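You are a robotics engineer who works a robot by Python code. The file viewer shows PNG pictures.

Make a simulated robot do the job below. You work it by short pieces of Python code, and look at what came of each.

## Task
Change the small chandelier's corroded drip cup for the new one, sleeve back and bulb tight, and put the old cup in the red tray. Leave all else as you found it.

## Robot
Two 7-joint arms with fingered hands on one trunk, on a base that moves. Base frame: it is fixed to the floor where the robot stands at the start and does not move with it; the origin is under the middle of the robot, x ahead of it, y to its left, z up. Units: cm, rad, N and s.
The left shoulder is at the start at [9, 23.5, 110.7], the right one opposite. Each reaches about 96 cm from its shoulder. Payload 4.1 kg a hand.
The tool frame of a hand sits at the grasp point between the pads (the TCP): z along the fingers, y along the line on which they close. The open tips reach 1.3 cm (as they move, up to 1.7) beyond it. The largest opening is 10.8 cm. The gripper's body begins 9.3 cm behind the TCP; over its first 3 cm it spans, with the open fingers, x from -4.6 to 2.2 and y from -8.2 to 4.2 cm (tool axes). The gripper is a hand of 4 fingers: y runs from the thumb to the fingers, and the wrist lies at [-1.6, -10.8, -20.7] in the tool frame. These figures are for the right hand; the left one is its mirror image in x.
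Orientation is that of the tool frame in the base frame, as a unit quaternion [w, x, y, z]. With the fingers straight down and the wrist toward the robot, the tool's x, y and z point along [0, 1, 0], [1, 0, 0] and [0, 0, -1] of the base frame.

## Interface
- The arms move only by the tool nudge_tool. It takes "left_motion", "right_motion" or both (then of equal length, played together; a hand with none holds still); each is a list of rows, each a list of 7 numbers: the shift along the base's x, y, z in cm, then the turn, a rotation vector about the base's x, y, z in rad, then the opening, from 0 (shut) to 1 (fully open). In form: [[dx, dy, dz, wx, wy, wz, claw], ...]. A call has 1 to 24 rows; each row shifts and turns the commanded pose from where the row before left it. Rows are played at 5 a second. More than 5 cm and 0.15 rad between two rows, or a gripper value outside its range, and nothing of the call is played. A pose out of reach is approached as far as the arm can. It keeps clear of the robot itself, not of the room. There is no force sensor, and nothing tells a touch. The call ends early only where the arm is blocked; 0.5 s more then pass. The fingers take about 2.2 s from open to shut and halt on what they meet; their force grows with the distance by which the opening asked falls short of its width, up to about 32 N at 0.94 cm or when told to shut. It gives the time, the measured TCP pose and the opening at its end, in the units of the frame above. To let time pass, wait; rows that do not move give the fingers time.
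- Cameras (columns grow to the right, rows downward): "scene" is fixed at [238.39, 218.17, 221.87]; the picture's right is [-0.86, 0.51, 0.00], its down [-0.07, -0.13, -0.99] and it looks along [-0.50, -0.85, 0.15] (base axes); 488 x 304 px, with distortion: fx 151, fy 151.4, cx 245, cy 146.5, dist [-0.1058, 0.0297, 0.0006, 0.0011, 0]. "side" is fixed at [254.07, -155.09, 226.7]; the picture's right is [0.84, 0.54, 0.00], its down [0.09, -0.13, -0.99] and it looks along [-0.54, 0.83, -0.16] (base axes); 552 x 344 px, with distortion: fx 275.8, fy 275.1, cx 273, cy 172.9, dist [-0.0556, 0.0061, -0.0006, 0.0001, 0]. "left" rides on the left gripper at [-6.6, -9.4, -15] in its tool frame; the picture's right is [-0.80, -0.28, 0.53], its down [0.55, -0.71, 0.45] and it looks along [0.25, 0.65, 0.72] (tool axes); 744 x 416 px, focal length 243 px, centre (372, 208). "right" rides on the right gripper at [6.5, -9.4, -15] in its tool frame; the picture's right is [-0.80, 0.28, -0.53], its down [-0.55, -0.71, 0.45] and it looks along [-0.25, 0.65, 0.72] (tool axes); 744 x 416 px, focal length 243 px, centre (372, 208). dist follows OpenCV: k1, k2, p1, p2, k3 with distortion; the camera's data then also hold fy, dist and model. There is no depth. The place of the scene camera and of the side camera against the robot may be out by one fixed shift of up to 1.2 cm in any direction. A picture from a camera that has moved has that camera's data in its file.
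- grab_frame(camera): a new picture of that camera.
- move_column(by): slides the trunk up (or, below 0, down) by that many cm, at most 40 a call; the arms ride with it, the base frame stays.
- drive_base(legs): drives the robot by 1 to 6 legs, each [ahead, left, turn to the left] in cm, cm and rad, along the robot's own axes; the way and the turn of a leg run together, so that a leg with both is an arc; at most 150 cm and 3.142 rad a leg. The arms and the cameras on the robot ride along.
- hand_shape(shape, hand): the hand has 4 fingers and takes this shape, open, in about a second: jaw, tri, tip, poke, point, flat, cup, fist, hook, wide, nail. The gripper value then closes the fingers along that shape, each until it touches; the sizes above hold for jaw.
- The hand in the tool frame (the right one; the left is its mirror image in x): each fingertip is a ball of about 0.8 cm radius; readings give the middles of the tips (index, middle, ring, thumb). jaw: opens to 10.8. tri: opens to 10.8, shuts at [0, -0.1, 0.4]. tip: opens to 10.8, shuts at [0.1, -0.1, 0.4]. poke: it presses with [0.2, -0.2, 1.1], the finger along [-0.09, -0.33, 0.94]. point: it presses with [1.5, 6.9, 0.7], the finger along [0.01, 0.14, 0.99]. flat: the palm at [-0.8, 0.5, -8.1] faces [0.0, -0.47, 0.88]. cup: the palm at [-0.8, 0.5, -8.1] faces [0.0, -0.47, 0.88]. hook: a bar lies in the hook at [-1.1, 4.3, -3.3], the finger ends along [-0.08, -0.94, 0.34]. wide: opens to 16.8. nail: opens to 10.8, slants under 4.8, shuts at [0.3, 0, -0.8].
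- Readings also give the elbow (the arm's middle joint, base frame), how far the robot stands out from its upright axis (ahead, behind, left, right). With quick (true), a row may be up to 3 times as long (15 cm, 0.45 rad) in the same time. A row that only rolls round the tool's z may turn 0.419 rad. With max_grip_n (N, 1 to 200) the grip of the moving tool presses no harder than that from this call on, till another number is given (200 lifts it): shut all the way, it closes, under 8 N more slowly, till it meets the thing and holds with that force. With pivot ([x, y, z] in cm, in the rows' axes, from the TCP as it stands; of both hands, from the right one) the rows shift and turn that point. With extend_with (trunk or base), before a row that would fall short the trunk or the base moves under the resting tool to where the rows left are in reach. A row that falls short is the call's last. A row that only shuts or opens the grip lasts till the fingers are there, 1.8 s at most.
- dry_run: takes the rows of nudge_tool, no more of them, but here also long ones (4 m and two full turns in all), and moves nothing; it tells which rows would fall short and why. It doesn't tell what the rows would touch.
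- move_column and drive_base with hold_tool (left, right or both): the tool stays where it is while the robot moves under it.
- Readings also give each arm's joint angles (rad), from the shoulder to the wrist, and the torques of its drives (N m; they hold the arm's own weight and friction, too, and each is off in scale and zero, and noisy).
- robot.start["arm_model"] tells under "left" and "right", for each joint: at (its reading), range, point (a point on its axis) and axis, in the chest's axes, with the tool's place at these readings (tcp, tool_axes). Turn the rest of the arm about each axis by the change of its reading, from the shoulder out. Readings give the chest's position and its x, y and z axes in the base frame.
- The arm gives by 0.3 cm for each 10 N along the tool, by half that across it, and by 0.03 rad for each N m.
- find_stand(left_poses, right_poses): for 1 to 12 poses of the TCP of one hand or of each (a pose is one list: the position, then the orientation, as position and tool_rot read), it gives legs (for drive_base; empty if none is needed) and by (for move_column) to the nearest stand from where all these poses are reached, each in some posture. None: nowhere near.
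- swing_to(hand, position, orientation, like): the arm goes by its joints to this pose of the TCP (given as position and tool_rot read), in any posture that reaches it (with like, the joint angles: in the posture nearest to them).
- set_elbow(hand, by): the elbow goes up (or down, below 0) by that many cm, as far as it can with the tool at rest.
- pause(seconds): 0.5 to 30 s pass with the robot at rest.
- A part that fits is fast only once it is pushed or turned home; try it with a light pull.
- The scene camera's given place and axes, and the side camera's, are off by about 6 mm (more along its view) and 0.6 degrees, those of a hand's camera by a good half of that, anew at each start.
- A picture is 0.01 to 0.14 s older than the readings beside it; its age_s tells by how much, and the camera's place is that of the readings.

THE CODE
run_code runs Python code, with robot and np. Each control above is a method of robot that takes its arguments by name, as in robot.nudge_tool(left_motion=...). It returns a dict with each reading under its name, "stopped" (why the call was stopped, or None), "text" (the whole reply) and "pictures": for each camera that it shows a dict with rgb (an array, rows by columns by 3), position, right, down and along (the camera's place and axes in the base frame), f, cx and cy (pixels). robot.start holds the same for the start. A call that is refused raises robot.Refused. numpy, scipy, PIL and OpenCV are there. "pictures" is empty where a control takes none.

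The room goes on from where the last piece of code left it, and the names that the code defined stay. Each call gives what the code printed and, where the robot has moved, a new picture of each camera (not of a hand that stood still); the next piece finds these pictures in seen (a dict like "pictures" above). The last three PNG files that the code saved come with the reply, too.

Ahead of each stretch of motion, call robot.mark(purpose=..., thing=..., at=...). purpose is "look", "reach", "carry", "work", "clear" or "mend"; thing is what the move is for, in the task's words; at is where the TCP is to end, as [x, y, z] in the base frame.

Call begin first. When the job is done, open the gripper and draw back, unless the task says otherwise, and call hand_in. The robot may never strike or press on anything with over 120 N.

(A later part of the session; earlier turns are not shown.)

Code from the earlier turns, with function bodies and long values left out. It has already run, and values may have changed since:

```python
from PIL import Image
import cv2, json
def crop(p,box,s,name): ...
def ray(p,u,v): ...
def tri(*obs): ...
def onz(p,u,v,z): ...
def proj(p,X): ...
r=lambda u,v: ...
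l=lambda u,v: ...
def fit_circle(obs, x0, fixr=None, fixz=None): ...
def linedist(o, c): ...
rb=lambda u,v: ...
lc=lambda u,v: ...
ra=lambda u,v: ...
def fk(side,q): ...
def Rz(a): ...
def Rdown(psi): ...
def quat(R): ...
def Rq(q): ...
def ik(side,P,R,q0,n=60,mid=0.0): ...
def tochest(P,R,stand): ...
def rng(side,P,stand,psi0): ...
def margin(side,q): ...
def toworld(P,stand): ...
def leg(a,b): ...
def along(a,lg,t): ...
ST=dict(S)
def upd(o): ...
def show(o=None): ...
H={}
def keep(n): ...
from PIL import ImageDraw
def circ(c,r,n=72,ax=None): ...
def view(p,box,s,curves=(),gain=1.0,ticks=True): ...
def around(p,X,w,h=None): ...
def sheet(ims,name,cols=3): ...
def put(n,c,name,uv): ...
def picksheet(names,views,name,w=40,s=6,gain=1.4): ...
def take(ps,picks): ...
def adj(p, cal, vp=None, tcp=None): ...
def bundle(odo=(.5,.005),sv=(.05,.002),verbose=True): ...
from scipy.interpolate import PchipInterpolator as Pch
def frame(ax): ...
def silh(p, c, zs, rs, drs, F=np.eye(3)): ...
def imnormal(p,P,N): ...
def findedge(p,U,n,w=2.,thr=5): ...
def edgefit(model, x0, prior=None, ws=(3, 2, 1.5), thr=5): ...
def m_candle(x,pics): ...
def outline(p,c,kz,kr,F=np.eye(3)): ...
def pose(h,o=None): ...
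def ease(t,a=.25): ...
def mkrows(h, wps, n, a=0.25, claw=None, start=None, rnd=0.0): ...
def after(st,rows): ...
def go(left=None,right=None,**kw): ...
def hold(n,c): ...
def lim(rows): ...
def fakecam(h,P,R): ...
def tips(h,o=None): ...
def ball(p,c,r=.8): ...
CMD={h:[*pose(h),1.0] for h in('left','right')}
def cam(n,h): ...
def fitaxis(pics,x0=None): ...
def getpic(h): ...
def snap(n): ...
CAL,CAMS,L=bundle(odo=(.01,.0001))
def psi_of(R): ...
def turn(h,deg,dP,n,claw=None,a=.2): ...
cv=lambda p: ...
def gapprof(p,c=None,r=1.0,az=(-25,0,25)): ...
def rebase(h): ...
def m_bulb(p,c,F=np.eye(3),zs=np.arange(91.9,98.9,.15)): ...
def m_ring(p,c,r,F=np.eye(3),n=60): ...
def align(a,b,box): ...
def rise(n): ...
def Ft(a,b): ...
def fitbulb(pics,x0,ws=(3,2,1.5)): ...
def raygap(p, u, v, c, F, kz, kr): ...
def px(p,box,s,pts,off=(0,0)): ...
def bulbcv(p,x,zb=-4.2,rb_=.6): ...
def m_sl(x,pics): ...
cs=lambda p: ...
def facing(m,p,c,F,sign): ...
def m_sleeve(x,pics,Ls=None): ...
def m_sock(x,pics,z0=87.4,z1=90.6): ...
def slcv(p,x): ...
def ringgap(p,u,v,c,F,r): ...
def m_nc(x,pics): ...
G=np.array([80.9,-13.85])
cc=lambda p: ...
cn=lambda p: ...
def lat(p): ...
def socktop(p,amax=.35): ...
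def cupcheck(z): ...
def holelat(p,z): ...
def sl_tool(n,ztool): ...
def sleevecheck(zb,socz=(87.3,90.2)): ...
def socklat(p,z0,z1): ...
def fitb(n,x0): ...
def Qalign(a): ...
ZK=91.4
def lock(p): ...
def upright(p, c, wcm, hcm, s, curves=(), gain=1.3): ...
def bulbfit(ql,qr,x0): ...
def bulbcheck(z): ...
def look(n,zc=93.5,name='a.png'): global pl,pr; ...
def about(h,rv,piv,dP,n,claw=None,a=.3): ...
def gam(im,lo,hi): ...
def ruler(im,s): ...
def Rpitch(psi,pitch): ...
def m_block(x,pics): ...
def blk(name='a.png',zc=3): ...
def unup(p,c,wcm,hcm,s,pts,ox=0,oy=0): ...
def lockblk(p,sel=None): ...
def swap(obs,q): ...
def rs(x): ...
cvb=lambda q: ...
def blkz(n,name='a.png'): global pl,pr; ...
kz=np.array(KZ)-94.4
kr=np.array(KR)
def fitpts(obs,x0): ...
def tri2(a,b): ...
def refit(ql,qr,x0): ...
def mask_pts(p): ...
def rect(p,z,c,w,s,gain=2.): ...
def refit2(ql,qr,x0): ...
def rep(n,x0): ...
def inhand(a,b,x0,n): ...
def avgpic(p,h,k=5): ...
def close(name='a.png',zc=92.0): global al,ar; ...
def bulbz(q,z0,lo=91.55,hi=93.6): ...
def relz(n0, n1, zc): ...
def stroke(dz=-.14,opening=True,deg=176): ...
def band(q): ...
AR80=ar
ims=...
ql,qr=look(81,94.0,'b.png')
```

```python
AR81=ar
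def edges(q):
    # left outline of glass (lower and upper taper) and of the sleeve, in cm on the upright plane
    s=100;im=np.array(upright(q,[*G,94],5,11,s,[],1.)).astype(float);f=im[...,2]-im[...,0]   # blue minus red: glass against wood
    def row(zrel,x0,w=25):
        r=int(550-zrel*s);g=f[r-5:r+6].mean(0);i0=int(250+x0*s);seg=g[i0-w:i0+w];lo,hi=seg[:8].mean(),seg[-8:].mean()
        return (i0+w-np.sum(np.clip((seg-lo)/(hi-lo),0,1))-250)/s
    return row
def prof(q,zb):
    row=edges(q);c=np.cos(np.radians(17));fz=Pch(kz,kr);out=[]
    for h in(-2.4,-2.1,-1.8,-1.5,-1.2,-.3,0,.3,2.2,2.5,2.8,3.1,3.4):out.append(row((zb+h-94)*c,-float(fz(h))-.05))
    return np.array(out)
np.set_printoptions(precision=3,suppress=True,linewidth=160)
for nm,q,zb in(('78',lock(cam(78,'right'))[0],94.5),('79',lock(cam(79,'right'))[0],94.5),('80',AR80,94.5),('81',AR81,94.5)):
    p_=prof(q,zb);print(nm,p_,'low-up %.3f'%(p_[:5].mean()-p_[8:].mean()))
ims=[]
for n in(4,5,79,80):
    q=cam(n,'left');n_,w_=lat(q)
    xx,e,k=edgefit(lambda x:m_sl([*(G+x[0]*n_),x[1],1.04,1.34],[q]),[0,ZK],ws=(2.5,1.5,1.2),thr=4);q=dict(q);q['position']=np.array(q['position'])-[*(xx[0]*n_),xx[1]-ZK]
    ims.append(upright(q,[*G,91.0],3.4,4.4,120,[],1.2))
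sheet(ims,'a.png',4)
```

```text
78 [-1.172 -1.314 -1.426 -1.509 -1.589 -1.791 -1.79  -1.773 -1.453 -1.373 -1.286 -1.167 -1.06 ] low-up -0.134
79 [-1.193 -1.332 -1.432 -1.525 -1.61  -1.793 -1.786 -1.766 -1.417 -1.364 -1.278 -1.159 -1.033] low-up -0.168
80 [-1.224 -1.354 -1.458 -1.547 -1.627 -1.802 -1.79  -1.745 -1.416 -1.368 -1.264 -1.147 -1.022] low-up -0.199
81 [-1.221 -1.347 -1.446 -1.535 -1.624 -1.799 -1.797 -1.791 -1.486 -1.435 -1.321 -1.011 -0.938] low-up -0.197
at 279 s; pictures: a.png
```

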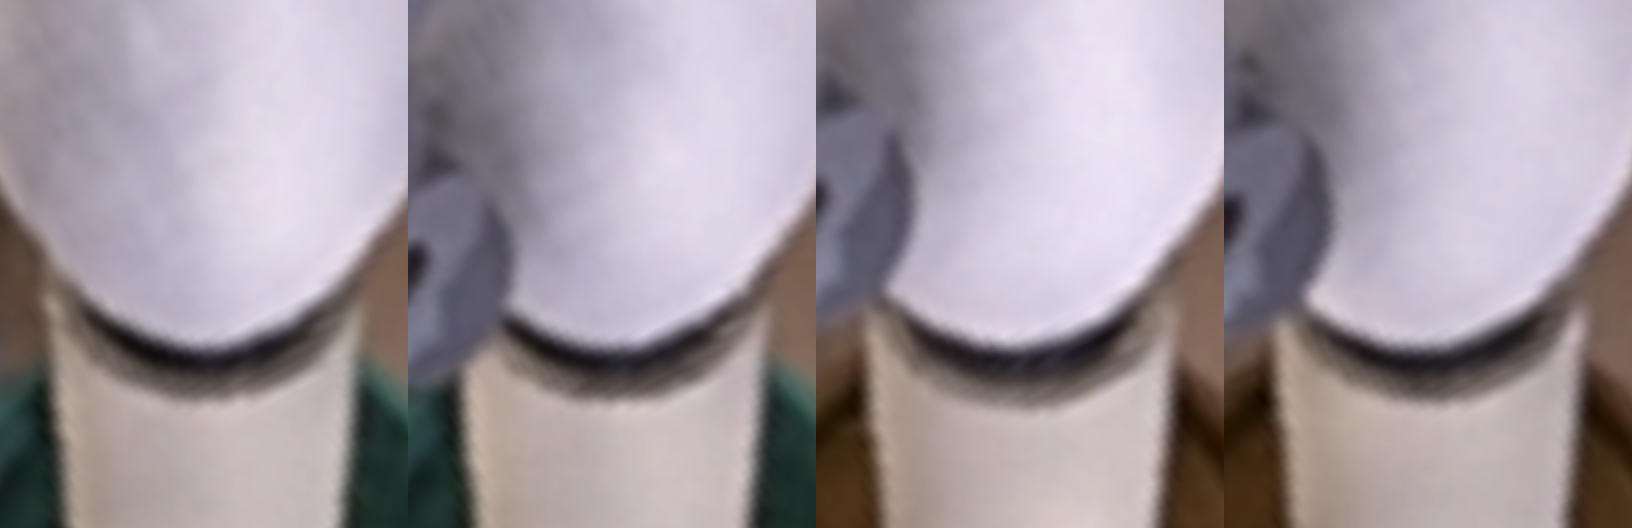

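```python
def lband(n):
    q=cam(n,'left');n_,w_=lat(q)
    s=200;im=np.array(upright(q,[*G,91.4],1.0,4,s,[],1.)).astype(float);pr_=im.mean(2).mean(1)
    i=450+np.argmin(pr_[450:700]);lo=pr_[i];hi1=np.median(pr_[i-90:i-50]);hi2=np.median(pr_[i+100:i+140])
    area=np.sum(np.clip(1-pr_[i-50:i]/hi1,0,1))+np.sum(np.clip(1-pr_[i:i+100]/hi2,0,1))
    def cross(j,d,l):
        while pr_[j]<l:j+=d
        return j-d*(pr_[j]-l)/(pr_[j]-pr_[j-d])
    a=cross(i,-1,(lo+hi1)/2);b=cross(i,1,hi2*.8)
    v=np.array([*G,91.4])-q['position'];el=np.degrees(np.arctan2(-v[2],np.hypot(*v[:2])))
    return 'el %.1f'%el,'area %.3f'%(area/s),'glass to sleeve edge %.3f'%((b-a)/s),round(lo),round(hi1),round(hi2)
for n in(4,5,8,10,12,77,78,79,80,81):print(n,lband(n))
```

```text
4 ('el 58.4', 'area 0.299', 'glass to sleeve edge 0.449', 27, 163, 152)
5 ('el 58.5', 'area 0.301', 'glass to sleeve edge 0.457', 31, 163, 154)
8 ('el 58.7', 'area 0.353', 'glass to sleeve edge 0.520', 29, 177, 172)
10 ('el 59.5', 'area 0.401', 'glass to sleeve edge 0.585', 27, 172, 169)
12 ('el 59.0', 'area 0.448', 'glass to sleeve edge 0.645', 18, 157, 152)
77 ('el 60.0', 'area 0.471', 'glass to sleeve edge 0.702', 22, 160, 148)
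78 ('el 59.2', 'area 0.380', 'glass to sleeve edge 0.575', 26, 180, 158)
79 ('el 59.5', 'area 0.327', 'glass to sleeve edge 0.511', 33, 178, 156)
80 ('el 58.9', 'area 0.303', 'glass to sleeve edge 0.460', 30, 168, 153)
81 ('el 58.9', 'area 0.244', 'glass to sleeve edge 0.392', 41, 171, 153)
at 279 s; pictures: none, as the robot has not moved
```

```python
def crop(n):return H[n]['pics']['left']['rgb'][170:320,330:420]
ims=[Image.fromarray(np.clip(crop(n)*1.5,0,255).astype(np.uint8)).resize((360,600),Image.BICUBIC) for n in(78,79,80,81)]
for im in ims:
    d=ImageDraw.Draw(im)
    for xx in(100,200):d.line([(xx,0),(xx,600)],fill=(0,255,255))
    for yy in(150,250,400,500):d.line([(0,yy),(360,yy)],fill=(0,255,255))
sheet(ims,'a.png',4)
def sh(n0,n1,box):
    a,b=[cv2.cvtColor(H[n]['pics']['left']['rgb'],cv2.COLOR_RGB2GRAY).astype(np.float32) for n in(n0,n1)]
    x0,y0,x1,y1=box;W=np.array([[1,0,x0],[0,1,y0]],np.float32);c,W=cv2.findTransformECC(a[y0:y1,x0:x1].copy(),b,W,cv2.MOTION_TRANSLATION,(3,200,1e-6),None,3);return (W[:,2]-[x0,y0]).round(2),round(c,2)
for n in(75,77,78,80,81):print(n,'thumb',sh(79,n,(366,282,392,302)),'index',sh(79,n,(366,203,380,224)))
```

```text
75 thumb (array([-0.12, -2.12]), 0.99) index (array([-0.5 ,  0.13]), 0.97)
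77 thumb (array([ 0.  , -0.73]), 0.99) index (array([0.05, 0.21]), 0.95)
78 thumb (array([-0.  , -0.34]), 0.99) index (array([-0.35, -0.82]), 0.96)
80 thumb (array([-0.03, -0.32]), 1.0) index (array([ 0.94, -0.44]), 0.96)
81 thumb (array([-0.16, -1.2 ]), 0.96) index (array([ 0.55, -1.53]), 0.88)
at 279 s; pictures: a.png
```

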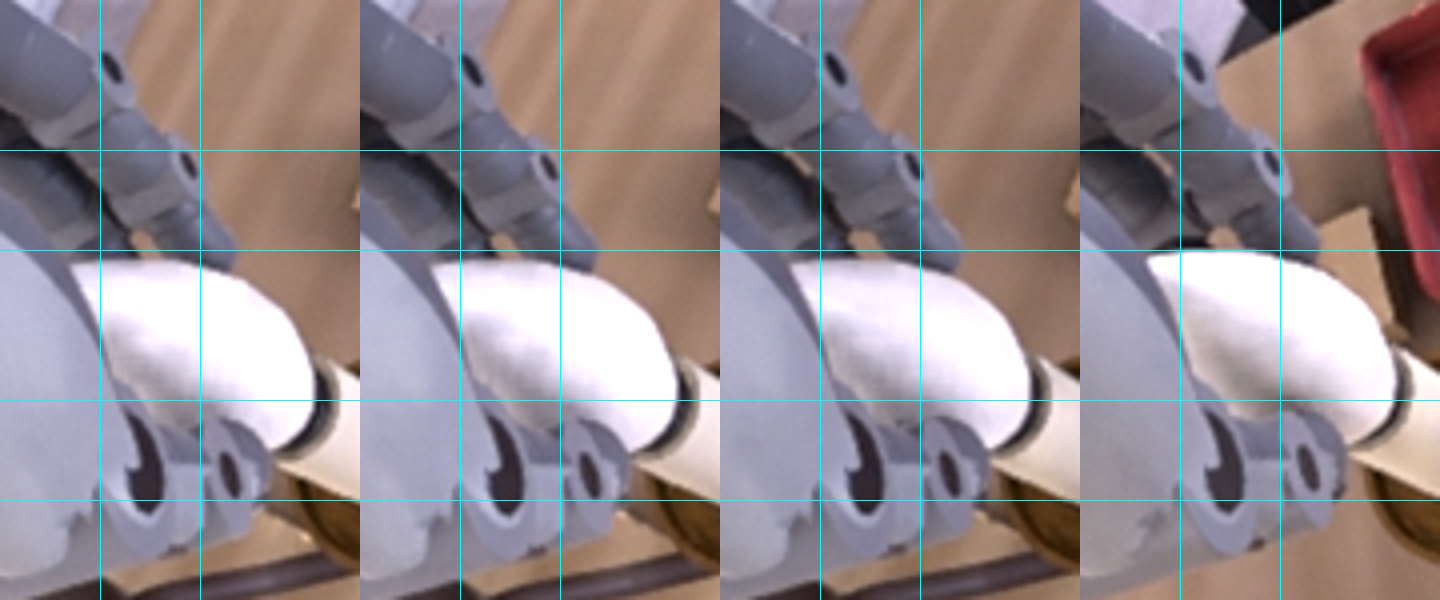

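```python
P0=CMD['left'][0].copy();Pl=np.array([98,-7,108.])
L=hold(1,.55)
L+=mkrows('left',[(P0+[0,0,8.5],Rdown(-255)),(P0+[6,1.5,12],Rdown(-222)),(Pl,Rdown(-170))],18,rnd=1.8,start=after(CMD['left'],L),claw=.9)
print(lim(L));print((P0+np.cumsum(np.array(L)[:,:3],0))[:10].round(1))
d=robot.dry_run(left_motion=L);print(d['text'][:300])
if d['text'].startswith('every row'):
    robot.mark(purpose='clear',thing='bulb',at=[float(v) for v in Pl])
    go(L)
    pl,pr=snap(82);qr,xr,_=lock(pr);ar=avgpic(qr,'right');print(band(ar),bulbz(qr,94.45))
    sheet([upright(ar,[*G,92],9,17,48,[],1.2),upright(pl,[*G,92],9,17,48,[],1.3),upright(ar,[77.8,-34.6,92],9,17,48,[],1.2)],'a.png',3)
```

```text
(np.float64(2.62), np.float64(0.141))
[[ 80.9 -13.6  95.4]
 [ 80.9 -13.7  95.7]
 [ 80.9 -13.7  96.7]
 [ 80.9 -13.7  98.3]
 [ 80.9 -13.7 100.5]
 [ 81.  -13.6 103.1]
 [ 82.  -13.4 104.6]
 [ 83.5 -13.  105.4]
 [ 85.  -12.6 106.3]
 [ 86.5 -12.3 107.1]]
every row is in reach
left fingertips at the last pose, as now bent (base frame): [[95.7, -6.5, 107.7], [96.2, -8.5, 107.7], [98.8, -9.7, 115.2], [100.1, -6.9, 107.9]]
left meas-cmd [-0.05 -0.2   0.06] [-0.014  0.161 -0.183]
t 284.2 stopped None
  left [97.95, -7.2, 108.06] psi -170.2 z [-0.003, -0.0, -1.0] w 9.78 q [1.578, 1.435, -1.464, 1.965, 2.185, -0.895, -0.639]
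  right [86.93, 9.1, 87.85] psi -100.1 z [0.0, 0.002, -1.0] w 4.45 q [1.803, 0.077, -1.756, 1.765, -2.075, 1.407, -0.846]
(np.float64(0.825), np.float64(1.11), np.float64(0.285), np.float64(0.227), 29, 134, 140) (array([ 0.018, 94.681, -0.004]), np.float64(0.09854779144568242), 115)
at 284 s; pictures: scene, left, side, a.png
```

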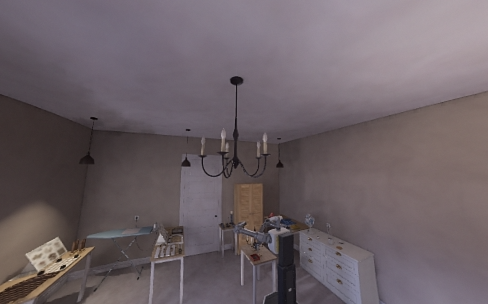

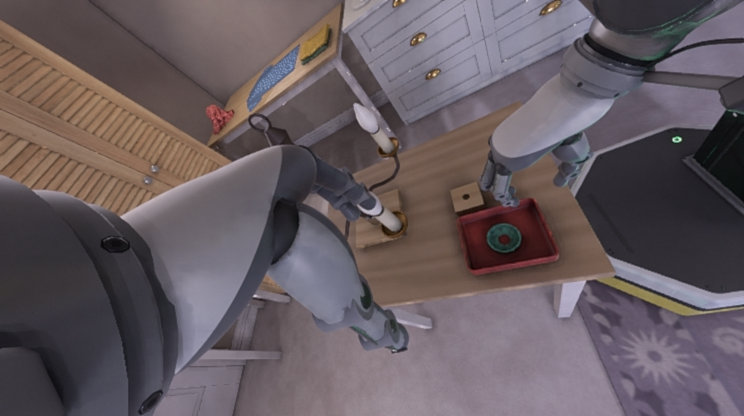

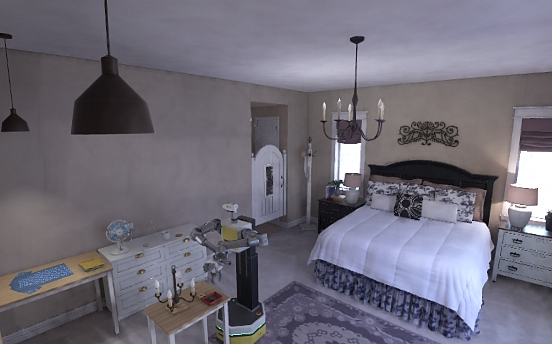

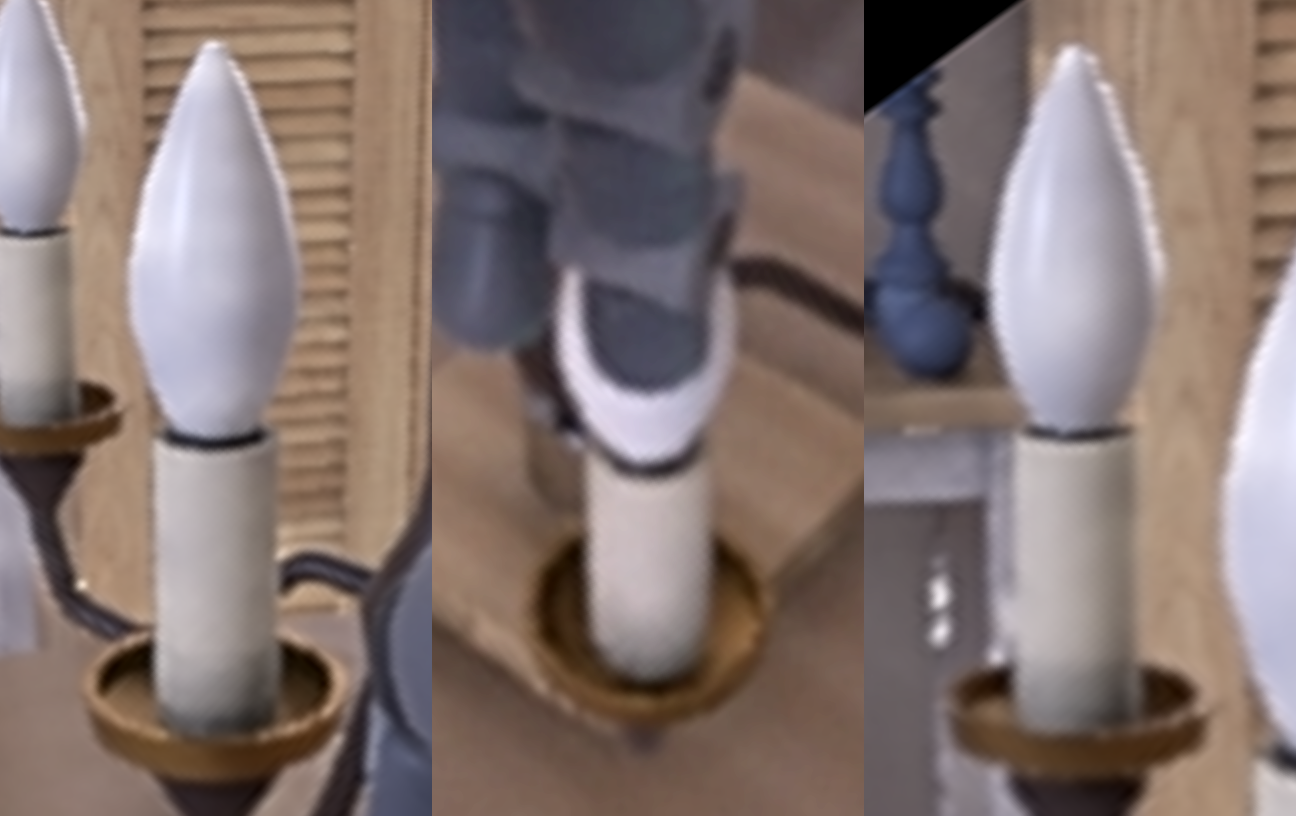

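```python
def fitcandle(q,c):
    n=np.cross([0,0,1],np.array([*c,93])-q['position'])[:2];n/=np.linalg.norm(n)
    x,e,k=edgefit(lambda x:m_sl([*(np.array(c)+x[0]*n),x[1],1.04,1.32],[q]),[0,ZK],ws=(2.5,1.5,1.2),thr=3)
    cc=np.array(c)+x[0]*n
    y,e2,k2=edgefit(lambda y:[m_bulb(q,np.array([*(cc+y[0]*n),y[1]]),np.eye(3),np.arange(91.7,98.8,.08))],[0,94.6],ws=(2.5,1.5,1.2),thr=3)
    return 'sleeve top %.2f belly %.2f diff %.2f'%(x[1],y[1],y[1]-x[1]),round(e,2),round(e2,2)
for c in(G,(77.8,-34.6),(56.9,-31.7)):print(c,fitcandle(ar,c))
for n in(0,2,3):print('start view',n,fitcandle(cam(n,'right'),G))
def tipz(q,c):
    s=100;im=np.array(upright(q,[*c,95],.5,12,s,[],1.)).astype(float);f=(im[...,2]-im[...,0]).mean(1);g=im.mean((1,2))
    i=900+np.argmin(g[900:1050]);lo,hi=np.median(f[60:110]),np.median(f[260:320]);j=110+np.sum(np.clip((hi-f[110:260])/(hi-lo),0,1))
    out=[]
    for r,off in((j,0),(i,1.0)):
        p,u,v=unup(q,[*c,95],.5,12,s,[(25,r)])[0];o,d=ray(p,u,v);D=np.hypot(*(np.array(c)-o[:2]))-off;out.append(o[2]+d[2]*D/np.hypot(*d[:2]))
    return out,out[0]-out[1]
for c in(G+0,np.array((77.8,-34.6))):print(tipz(ar,c))
sheet([Image.fromarray(np.clip(pl['rgb'][170:290,430:580]*1.4,0,255).astype(np.uint8)).resize((675,540),Image.BICUBIC),Image.fromarray(np.clip(pr['rgb'][20:330,240:628]*1.3,0,255).astype(np.uint8)).resize((675,540),Image.BICUBIC)],'a.png',2)
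```

```text
[ 80.9  -13.85] ('sleeve top 91.40 belly 94.68 diff 3.28', np.float64(0.21), np.float64(0.12))
(77.8, -34.6) ('sleeve top 91.46 belly 94.74 diff 3.28', np.float64(0.23), np.float64(0.19))
(56.9, -31.7) ('sleeve top 91.50 belly 94.79 diff 3.29', np.float64(0.13), np.float64(0.31))
start view 0 ('sleeve top 91.82 belly 94.62 diff 2.80', np.float64(0.14), np.float64(0.18))
start view 2 ('sleeve top 91.33 belly 94.46 diff 3.13', np.float64(0.43), np.float64(0.17))
start view 3 ('sleeve top 91.08 belly 94.35 diff 3.27', np.float64(0.25), np.float64(0.12))
([np.float64(99.39141122146785), np.float64(91.54653154055566)], np.float64(7.844879680912186))
([np.float64(99.35336982103439), np.float64(91.62078445838834)], np.float64(7.732585362646049))
at 284 s; pictures: a.png
```

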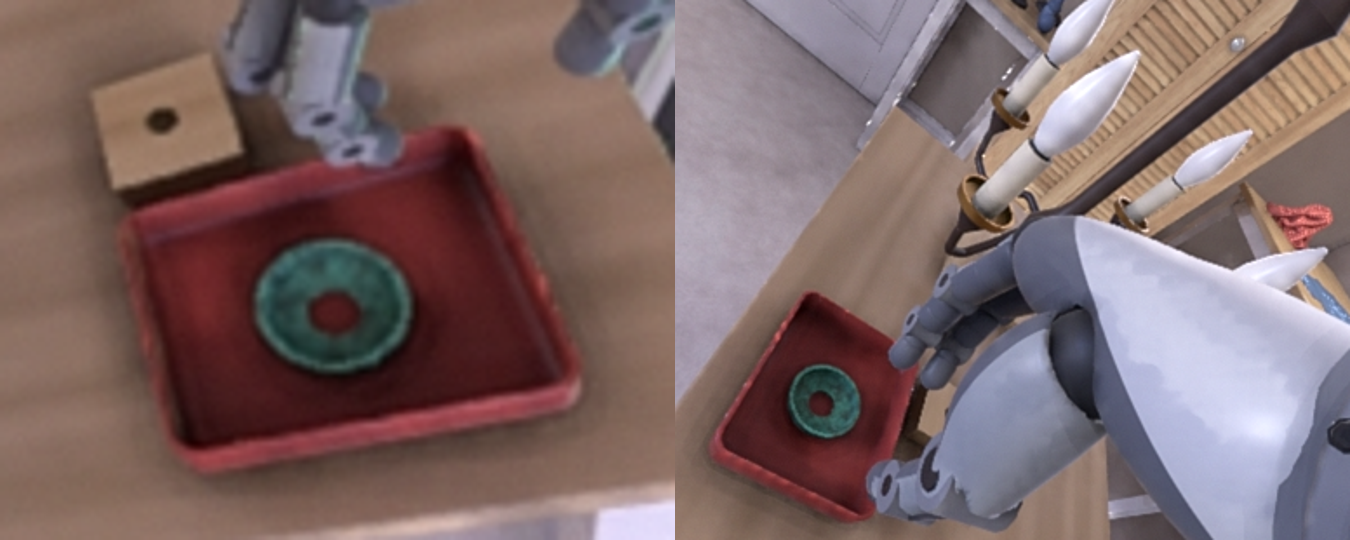

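Request:
hand_in()

```text
Handed in.
```

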